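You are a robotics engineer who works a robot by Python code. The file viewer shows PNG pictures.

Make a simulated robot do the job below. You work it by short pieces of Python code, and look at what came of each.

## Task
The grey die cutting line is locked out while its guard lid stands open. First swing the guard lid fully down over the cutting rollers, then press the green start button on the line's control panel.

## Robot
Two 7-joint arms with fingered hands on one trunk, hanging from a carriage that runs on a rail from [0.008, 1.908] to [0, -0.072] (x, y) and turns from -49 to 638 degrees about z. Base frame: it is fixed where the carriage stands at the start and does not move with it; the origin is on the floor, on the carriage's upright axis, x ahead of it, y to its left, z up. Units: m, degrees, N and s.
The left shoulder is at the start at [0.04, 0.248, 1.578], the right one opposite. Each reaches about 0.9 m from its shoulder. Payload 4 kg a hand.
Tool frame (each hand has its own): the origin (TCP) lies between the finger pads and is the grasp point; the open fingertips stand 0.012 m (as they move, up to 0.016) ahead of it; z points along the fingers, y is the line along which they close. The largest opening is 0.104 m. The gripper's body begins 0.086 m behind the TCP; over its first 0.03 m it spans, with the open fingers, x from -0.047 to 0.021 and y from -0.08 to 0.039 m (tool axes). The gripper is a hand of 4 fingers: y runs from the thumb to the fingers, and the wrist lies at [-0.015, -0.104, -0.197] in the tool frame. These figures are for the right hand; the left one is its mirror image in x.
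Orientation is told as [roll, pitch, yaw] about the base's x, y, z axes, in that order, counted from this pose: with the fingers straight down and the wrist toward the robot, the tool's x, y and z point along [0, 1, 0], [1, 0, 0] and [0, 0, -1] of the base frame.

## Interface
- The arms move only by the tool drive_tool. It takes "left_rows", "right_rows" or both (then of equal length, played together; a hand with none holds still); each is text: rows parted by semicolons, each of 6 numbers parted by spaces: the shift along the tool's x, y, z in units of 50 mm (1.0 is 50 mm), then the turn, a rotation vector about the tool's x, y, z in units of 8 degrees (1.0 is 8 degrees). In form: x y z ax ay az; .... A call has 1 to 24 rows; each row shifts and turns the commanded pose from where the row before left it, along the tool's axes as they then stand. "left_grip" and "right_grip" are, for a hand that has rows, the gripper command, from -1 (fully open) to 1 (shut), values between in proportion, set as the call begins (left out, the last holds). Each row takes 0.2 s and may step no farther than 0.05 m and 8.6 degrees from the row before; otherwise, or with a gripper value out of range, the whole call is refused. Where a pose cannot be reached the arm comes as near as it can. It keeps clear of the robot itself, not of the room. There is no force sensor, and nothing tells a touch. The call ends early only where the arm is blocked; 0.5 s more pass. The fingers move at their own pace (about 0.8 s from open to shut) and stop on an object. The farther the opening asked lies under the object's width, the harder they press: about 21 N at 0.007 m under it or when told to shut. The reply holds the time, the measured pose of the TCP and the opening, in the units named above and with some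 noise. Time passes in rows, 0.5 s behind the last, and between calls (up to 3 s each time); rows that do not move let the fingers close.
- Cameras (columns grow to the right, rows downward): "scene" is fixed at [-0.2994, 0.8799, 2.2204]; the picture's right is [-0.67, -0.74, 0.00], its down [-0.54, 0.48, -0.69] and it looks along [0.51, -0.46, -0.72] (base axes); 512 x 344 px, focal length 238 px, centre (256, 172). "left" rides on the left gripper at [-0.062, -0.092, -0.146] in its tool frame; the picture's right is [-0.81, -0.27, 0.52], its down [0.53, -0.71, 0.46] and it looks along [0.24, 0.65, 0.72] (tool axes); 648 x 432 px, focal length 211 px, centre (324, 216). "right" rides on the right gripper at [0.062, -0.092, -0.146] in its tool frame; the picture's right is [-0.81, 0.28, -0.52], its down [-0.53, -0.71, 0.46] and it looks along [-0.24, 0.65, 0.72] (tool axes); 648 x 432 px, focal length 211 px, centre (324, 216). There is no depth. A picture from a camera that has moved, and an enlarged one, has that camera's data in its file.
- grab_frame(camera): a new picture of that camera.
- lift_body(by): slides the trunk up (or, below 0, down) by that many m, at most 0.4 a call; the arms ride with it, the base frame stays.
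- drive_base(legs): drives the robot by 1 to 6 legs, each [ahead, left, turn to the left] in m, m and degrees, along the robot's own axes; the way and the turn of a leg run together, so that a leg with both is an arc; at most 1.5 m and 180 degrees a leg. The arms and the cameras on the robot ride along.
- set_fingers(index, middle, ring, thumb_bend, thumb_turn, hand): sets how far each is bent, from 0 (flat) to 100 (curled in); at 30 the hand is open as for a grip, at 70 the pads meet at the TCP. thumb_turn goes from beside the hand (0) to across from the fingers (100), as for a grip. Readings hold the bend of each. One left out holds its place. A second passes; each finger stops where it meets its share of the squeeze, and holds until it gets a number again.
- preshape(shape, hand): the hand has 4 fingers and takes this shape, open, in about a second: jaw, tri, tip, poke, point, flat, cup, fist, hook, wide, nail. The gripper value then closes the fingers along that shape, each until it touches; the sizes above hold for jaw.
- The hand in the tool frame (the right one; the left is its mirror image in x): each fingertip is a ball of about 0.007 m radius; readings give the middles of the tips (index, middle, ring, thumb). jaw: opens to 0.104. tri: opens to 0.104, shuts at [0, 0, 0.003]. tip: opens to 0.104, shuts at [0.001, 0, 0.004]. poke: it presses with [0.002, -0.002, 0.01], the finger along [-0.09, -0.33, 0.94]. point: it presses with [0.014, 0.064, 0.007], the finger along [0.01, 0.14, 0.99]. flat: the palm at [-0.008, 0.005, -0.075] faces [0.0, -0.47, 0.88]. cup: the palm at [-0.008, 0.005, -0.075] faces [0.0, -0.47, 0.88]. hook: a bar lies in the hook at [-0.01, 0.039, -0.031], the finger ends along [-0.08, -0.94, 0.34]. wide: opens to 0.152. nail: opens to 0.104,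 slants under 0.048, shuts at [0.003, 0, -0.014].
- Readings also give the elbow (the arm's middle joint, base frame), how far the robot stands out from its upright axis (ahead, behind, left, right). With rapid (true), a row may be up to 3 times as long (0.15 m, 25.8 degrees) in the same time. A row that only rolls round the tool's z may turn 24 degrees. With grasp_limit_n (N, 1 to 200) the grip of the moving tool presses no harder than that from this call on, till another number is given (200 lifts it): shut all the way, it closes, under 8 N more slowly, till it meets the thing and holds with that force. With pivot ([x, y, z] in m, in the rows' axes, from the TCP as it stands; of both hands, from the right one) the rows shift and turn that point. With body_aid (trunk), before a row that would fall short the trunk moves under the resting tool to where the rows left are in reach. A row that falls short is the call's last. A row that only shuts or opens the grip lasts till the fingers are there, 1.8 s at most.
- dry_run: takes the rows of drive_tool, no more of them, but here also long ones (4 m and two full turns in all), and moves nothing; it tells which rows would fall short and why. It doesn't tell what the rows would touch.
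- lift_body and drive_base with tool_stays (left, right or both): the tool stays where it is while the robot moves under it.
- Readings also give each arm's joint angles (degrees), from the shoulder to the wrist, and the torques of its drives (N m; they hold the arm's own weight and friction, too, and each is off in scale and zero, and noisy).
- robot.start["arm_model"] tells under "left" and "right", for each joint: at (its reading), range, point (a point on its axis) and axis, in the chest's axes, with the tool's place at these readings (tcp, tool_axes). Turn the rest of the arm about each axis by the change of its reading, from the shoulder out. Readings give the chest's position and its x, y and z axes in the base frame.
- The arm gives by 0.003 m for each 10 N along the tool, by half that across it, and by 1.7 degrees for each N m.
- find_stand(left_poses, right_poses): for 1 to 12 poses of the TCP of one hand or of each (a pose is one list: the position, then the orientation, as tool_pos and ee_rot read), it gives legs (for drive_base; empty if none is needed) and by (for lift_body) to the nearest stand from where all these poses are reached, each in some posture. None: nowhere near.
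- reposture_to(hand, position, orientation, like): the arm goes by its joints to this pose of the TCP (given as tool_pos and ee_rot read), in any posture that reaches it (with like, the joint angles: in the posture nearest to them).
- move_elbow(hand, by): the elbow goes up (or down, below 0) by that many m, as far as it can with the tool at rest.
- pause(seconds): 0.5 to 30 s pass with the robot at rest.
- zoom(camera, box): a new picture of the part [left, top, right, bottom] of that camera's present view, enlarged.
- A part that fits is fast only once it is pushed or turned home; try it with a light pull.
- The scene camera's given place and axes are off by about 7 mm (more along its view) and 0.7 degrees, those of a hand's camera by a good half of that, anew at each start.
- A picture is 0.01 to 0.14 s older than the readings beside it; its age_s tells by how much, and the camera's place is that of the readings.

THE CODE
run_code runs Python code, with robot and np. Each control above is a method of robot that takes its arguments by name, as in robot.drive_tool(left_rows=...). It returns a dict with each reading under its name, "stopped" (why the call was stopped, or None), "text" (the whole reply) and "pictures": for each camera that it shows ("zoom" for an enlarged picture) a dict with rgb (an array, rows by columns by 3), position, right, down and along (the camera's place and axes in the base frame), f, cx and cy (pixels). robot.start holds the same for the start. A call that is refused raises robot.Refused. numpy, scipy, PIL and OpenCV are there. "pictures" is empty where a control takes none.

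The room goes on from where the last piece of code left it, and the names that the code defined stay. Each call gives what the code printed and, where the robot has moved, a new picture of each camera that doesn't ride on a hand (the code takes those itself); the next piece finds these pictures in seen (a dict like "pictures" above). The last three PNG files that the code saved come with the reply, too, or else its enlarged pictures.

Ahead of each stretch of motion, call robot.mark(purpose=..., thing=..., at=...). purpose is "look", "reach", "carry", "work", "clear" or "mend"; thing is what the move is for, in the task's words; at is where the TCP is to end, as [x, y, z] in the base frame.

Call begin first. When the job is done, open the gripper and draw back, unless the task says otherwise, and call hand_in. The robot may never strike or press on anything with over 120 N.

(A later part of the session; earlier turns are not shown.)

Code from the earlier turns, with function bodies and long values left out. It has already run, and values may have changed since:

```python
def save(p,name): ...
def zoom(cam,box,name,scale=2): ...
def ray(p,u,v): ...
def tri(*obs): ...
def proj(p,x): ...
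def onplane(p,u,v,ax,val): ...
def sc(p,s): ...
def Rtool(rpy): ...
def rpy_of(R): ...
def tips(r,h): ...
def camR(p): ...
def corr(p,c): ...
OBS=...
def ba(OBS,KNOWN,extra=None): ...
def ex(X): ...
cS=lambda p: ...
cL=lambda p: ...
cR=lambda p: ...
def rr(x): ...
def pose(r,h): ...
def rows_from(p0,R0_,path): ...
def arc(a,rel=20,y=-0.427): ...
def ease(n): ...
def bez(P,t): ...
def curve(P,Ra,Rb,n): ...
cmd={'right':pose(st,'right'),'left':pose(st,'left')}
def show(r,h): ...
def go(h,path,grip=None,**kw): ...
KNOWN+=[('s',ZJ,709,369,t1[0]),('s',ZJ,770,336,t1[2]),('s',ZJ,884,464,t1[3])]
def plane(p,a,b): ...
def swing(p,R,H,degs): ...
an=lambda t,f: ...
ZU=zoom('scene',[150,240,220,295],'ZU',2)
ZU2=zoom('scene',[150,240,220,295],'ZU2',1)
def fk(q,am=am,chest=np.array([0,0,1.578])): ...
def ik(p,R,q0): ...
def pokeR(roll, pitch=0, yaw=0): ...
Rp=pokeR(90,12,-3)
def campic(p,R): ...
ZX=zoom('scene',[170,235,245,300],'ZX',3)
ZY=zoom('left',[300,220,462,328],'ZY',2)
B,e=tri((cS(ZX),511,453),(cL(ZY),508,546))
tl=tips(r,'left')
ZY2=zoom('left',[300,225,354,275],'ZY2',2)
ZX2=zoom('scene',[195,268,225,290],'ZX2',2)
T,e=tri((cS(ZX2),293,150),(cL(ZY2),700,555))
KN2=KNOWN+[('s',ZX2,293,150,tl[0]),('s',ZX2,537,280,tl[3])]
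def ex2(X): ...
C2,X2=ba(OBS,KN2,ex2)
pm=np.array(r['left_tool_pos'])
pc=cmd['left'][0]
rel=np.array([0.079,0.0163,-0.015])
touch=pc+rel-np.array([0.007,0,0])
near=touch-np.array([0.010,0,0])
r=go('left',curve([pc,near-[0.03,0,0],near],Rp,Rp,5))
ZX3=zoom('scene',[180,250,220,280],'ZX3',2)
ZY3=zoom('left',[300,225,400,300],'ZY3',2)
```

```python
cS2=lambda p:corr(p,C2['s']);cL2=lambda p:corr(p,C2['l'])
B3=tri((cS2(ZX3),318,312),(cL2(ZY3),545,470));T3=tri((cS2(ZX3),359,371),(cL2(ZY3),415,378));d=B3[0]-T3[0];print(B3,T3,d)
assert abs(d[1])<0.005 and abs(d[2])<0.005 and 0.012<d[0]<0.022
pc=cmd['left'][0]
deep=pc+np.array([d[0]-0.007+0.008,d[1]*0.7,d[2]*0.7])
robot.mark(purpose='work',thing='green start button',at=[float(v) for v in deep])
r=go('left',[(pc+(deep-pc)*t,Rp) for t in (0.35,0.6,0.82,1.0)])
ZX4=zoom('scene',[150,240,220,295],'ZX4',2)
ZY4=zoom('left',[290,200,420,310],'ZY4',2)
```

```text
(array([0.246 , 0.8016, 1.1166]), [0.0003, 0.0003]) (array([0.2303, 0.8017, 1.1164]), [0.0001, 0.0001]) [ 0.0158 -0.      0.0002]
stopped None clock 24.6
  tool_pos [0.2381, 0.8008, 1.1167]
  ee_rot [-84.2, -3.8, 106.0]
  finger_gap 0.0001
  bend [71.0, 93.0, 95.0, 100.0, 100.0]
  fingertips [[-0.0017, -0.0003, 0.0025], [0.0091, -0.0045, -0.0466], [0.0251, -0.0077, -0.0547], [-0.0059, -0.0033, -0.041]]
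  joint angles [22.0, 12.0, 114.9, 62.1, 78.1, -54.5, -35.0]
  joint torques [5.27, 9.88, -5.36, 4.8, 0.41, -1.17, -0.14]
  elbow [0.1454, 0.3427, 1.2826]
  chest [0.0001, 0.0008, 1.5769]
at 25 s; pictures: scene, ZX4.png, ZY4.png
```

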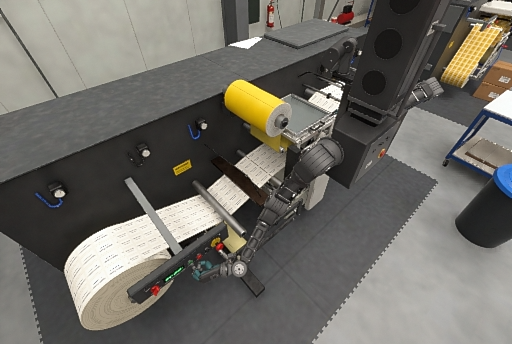

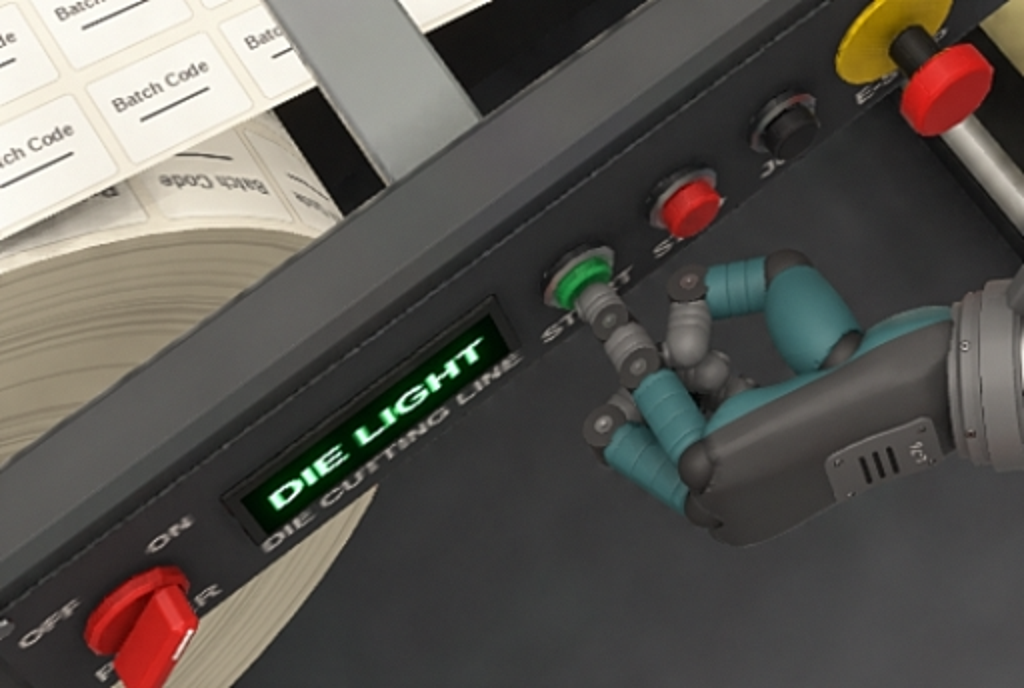

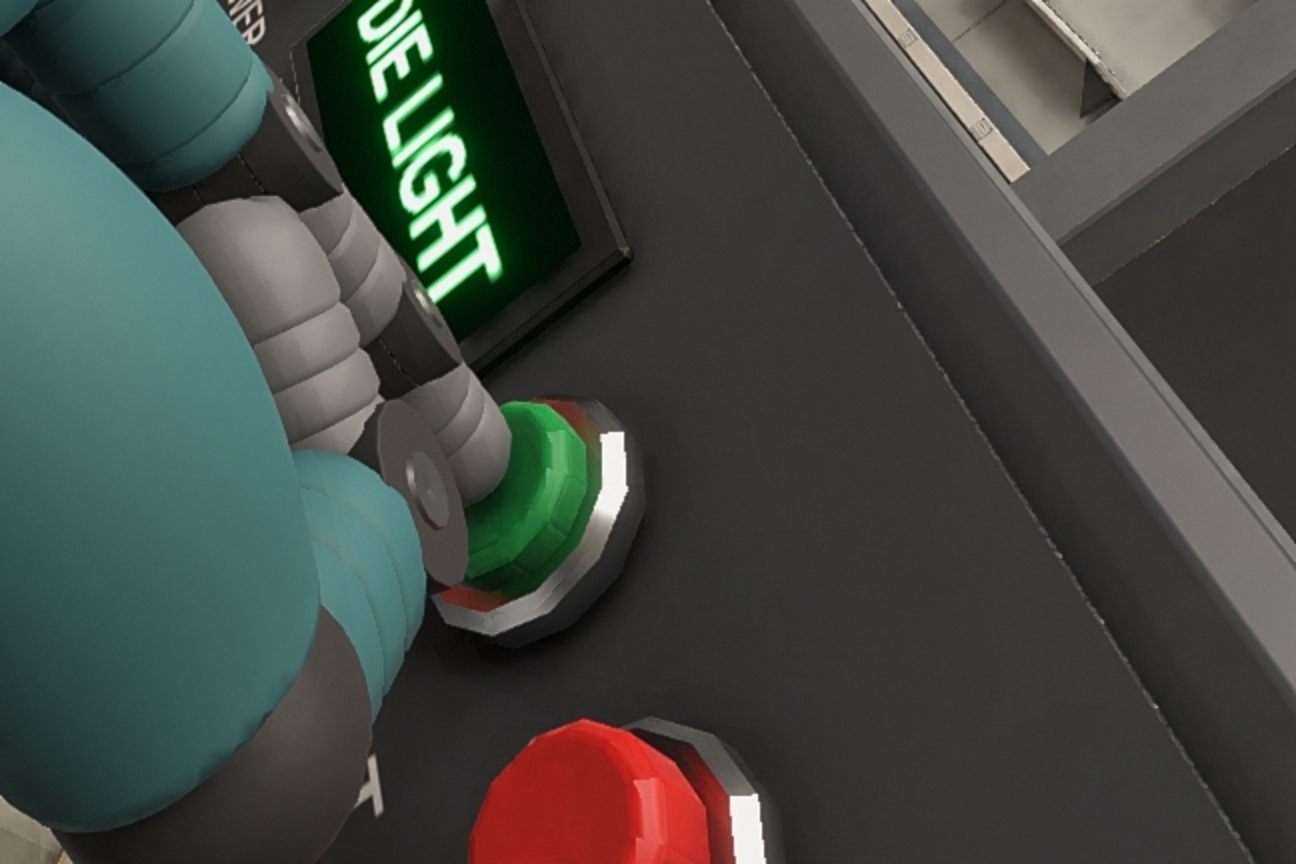

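```python
ZX5=zoom('scene',[150,240,220,295],'ZX5',2)
ZW2=zoom('scene',[50,60,350,340],'ZW2',3)
ZS3=zoom('scene',[270,80,346,140],'ZS3',2)
a=ZU['rgb'].astype(float);b=ZX4['rgb'].astype(float);c=ZX5['rgb'].astype(float);u2=ZU2['rgb'].astype(float)
box=(slice(78,108),slice(60,165))
print(np.abs(a-u2)[box].mean(),np.abs(a-b)[box].mean(),np.abs(b-c)[box].mean())
```

```text
5.973227513227513 15.128359788359788 11.304338624338625
at 28 s; pictures: ZX5.png, ZW2.png, ZS3.png
```

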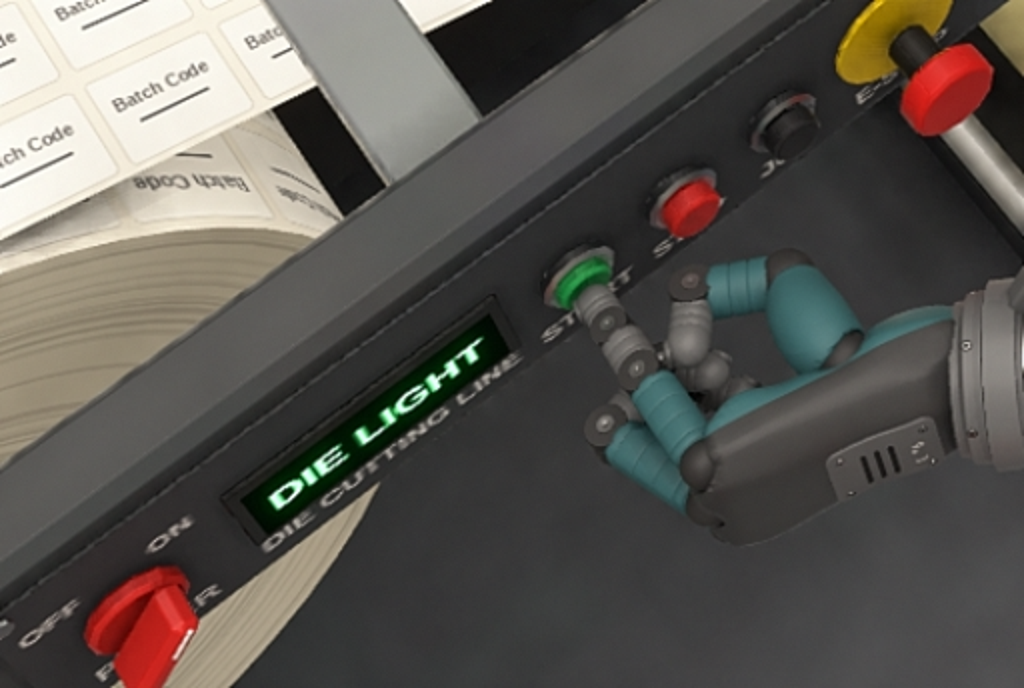

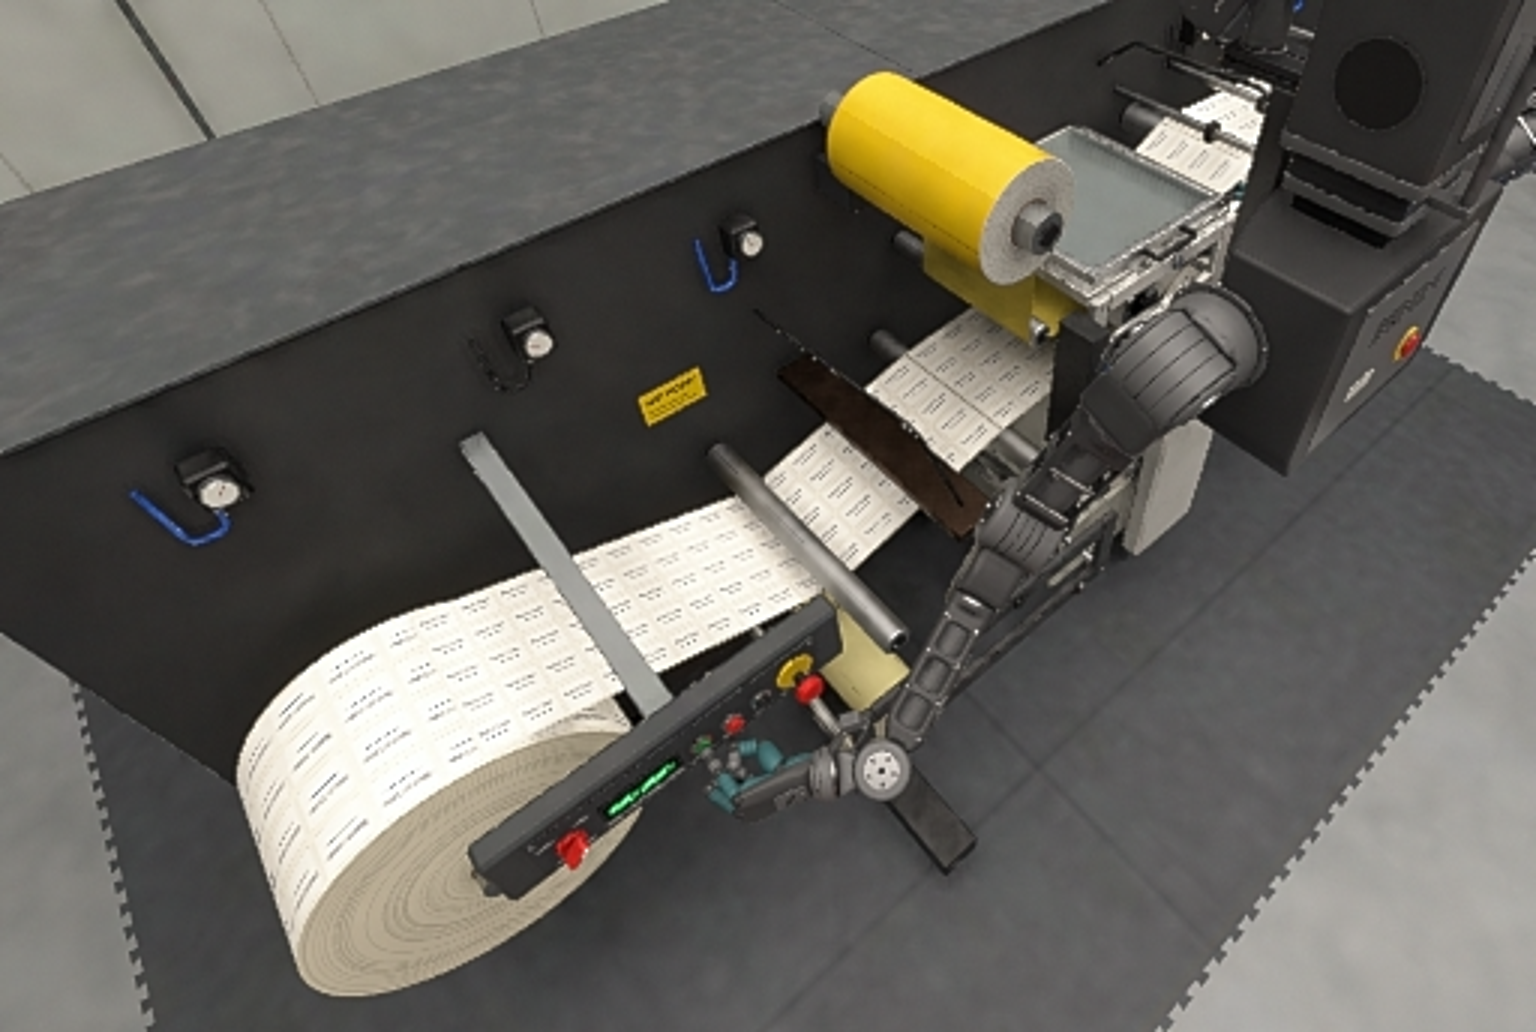

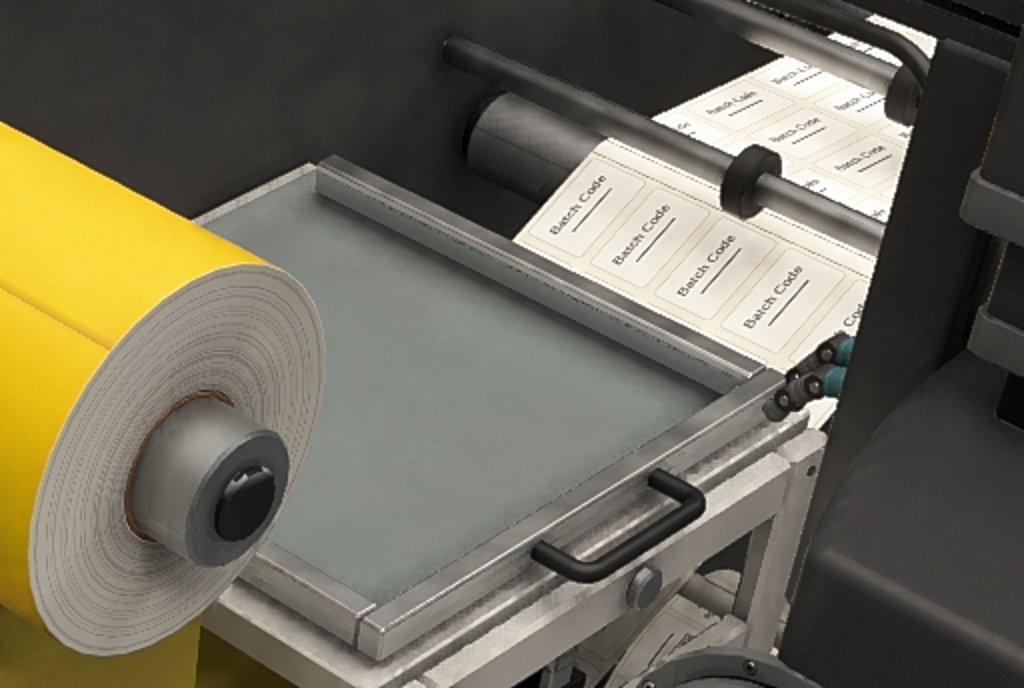

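```python
pc=cmd['left'][0]
away=np.array([0.10,0.77,1.19])
pathA=curve([pc,pc-[0.09,0,0],away],Rp,Rp,7)
t=robot.dry_run(left_rows=rows_from(pc,Rp,pathA))['text'];print(t);assert t.startswith('every')
robot.mark(purpose='clear',thing='green start button',at=[float(v) for v in away])
r=go('left',pathA)
F1=zoom('scene',[120,215,240,315],'F1',2)
r=robot.preshape(shape='jaw',hand='left');show(r,'left')
F2=zoom('scene',[120,215,240,315],'F2',2)
F3=zoom('scene',[270,80,346,140],'F3',2)
```

```text
every row is in reach
left fingertips at the last pose, as now bent (base frame): [[0.104, 0.77, 1.19], [0.057, 0.752, 1.183], [0.048, 0.748, 1.168], [0.064, 0.754, 1.198]]
stopped None clock 31.4
  tool_pos [0.1015, 0.7684, 1.1873]
  ee_rot [-84.2, -3.8, 105.9]
  finger_gap 0.0001
  bend [71.0, 93.0, 95.0, 100.0, 100.0]
  fingertips [[-0.0017, -0.0003, 0.0025], [0.0091, -0.0045, -0.0466], [0.0251, -0.0077, -0.0547], [-0.0059, -0.0033, -0.041]]
  joint angles [12.6, 5.8, 119.2, 83.3, 77.2, -64.9, -14.0]
  joint torques [-0.4, 10.55, -1.85, 6.62, 0.97, -0.2, -0.17]
  elbow [0.0945, 0.3062, 1.2628]
  chest [0.0001, -0.001, 1.5783]
stopped None clock 32.6
  tool_pos [0.1017, 0.7687, 1.1873]
  ee_rot [-84.3, -3.8, 105.9]
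  finger_gap 0.096
  bend [31.0, 36.0, 36.0, 33.0, 98.0]
  fingertips [[-0.0064, 0.0585, 0.0028], [0.0105, 0.0508, 0.0041], [0.0281, 0.0515, 0.0], [-0.0002, -0.0558, 0.003]]
  joint angles [12.6, 5.8, 119.3, 83.2, 77.3, -64.9, -14.2]
  joint torques [-0.78, 10.1, -2.04, 6.91, 0.89, -0.08, -0.15]
  elbow [0.0938, 0.3085, 1.2613]
  chest [0.0, -0.001, 1.5783]
at 33 s; pictures: scene, F1.png, F2.png, F3.png
```

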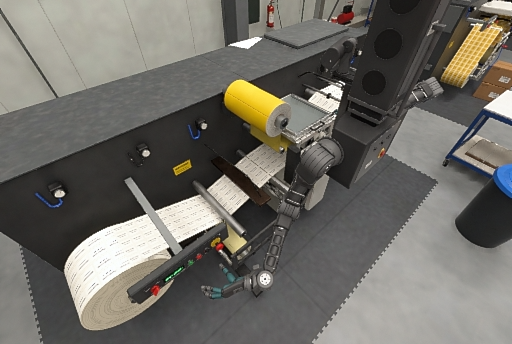

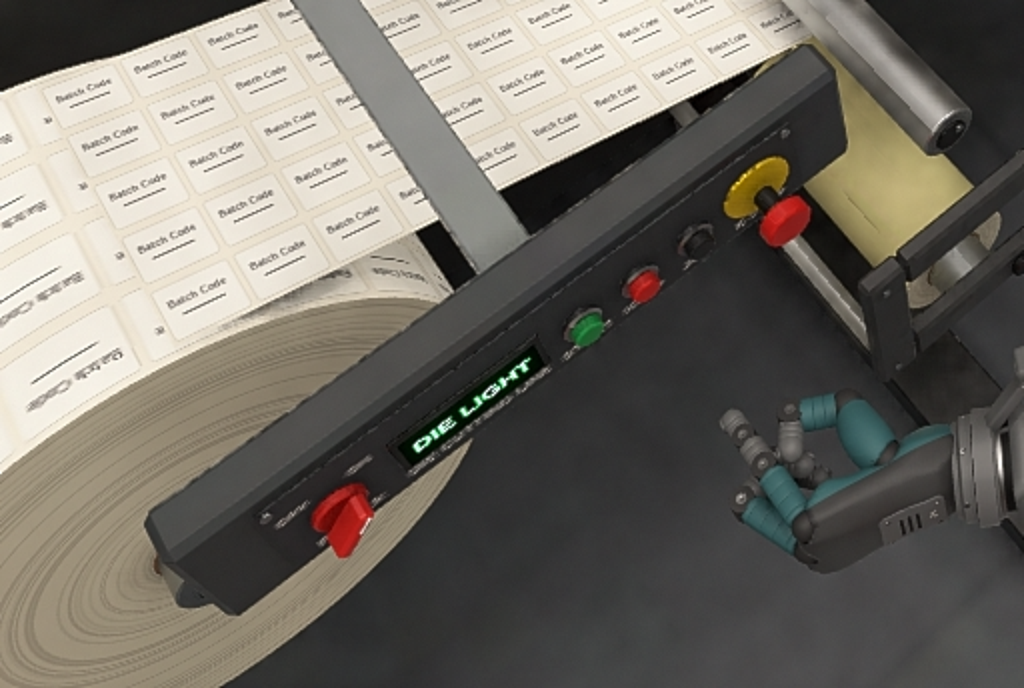

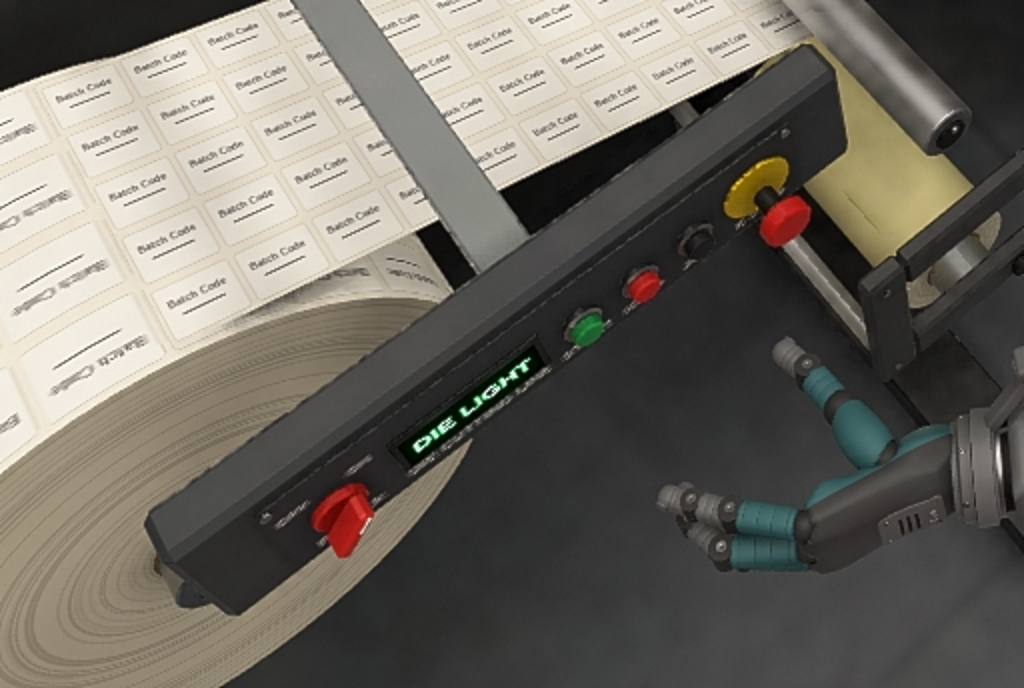

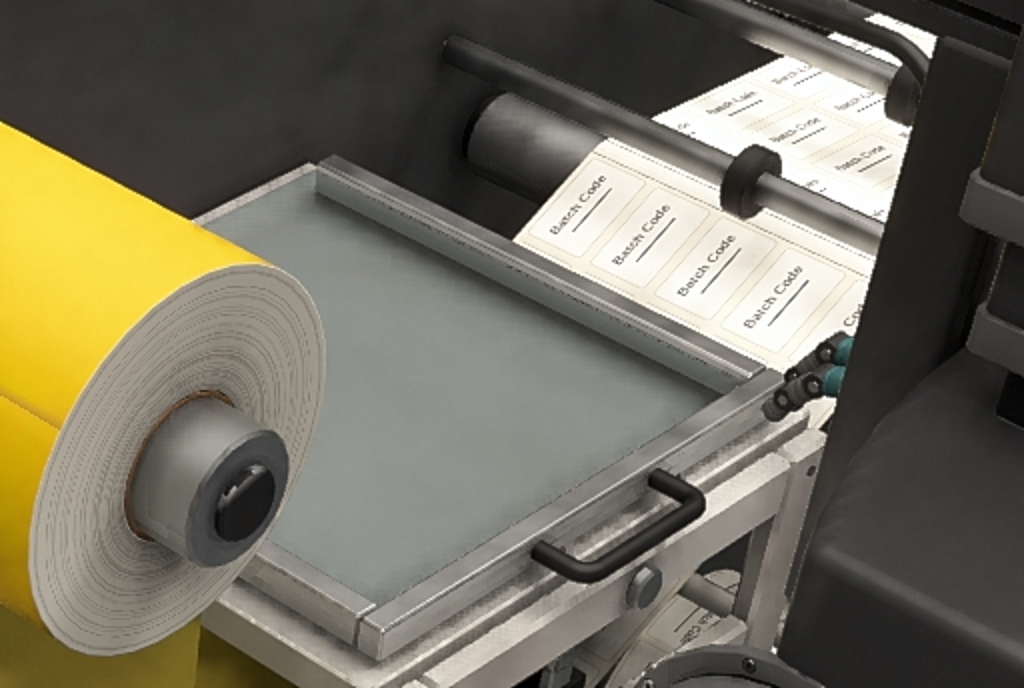

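Request:
hand_in()

```text
Handed in.
```

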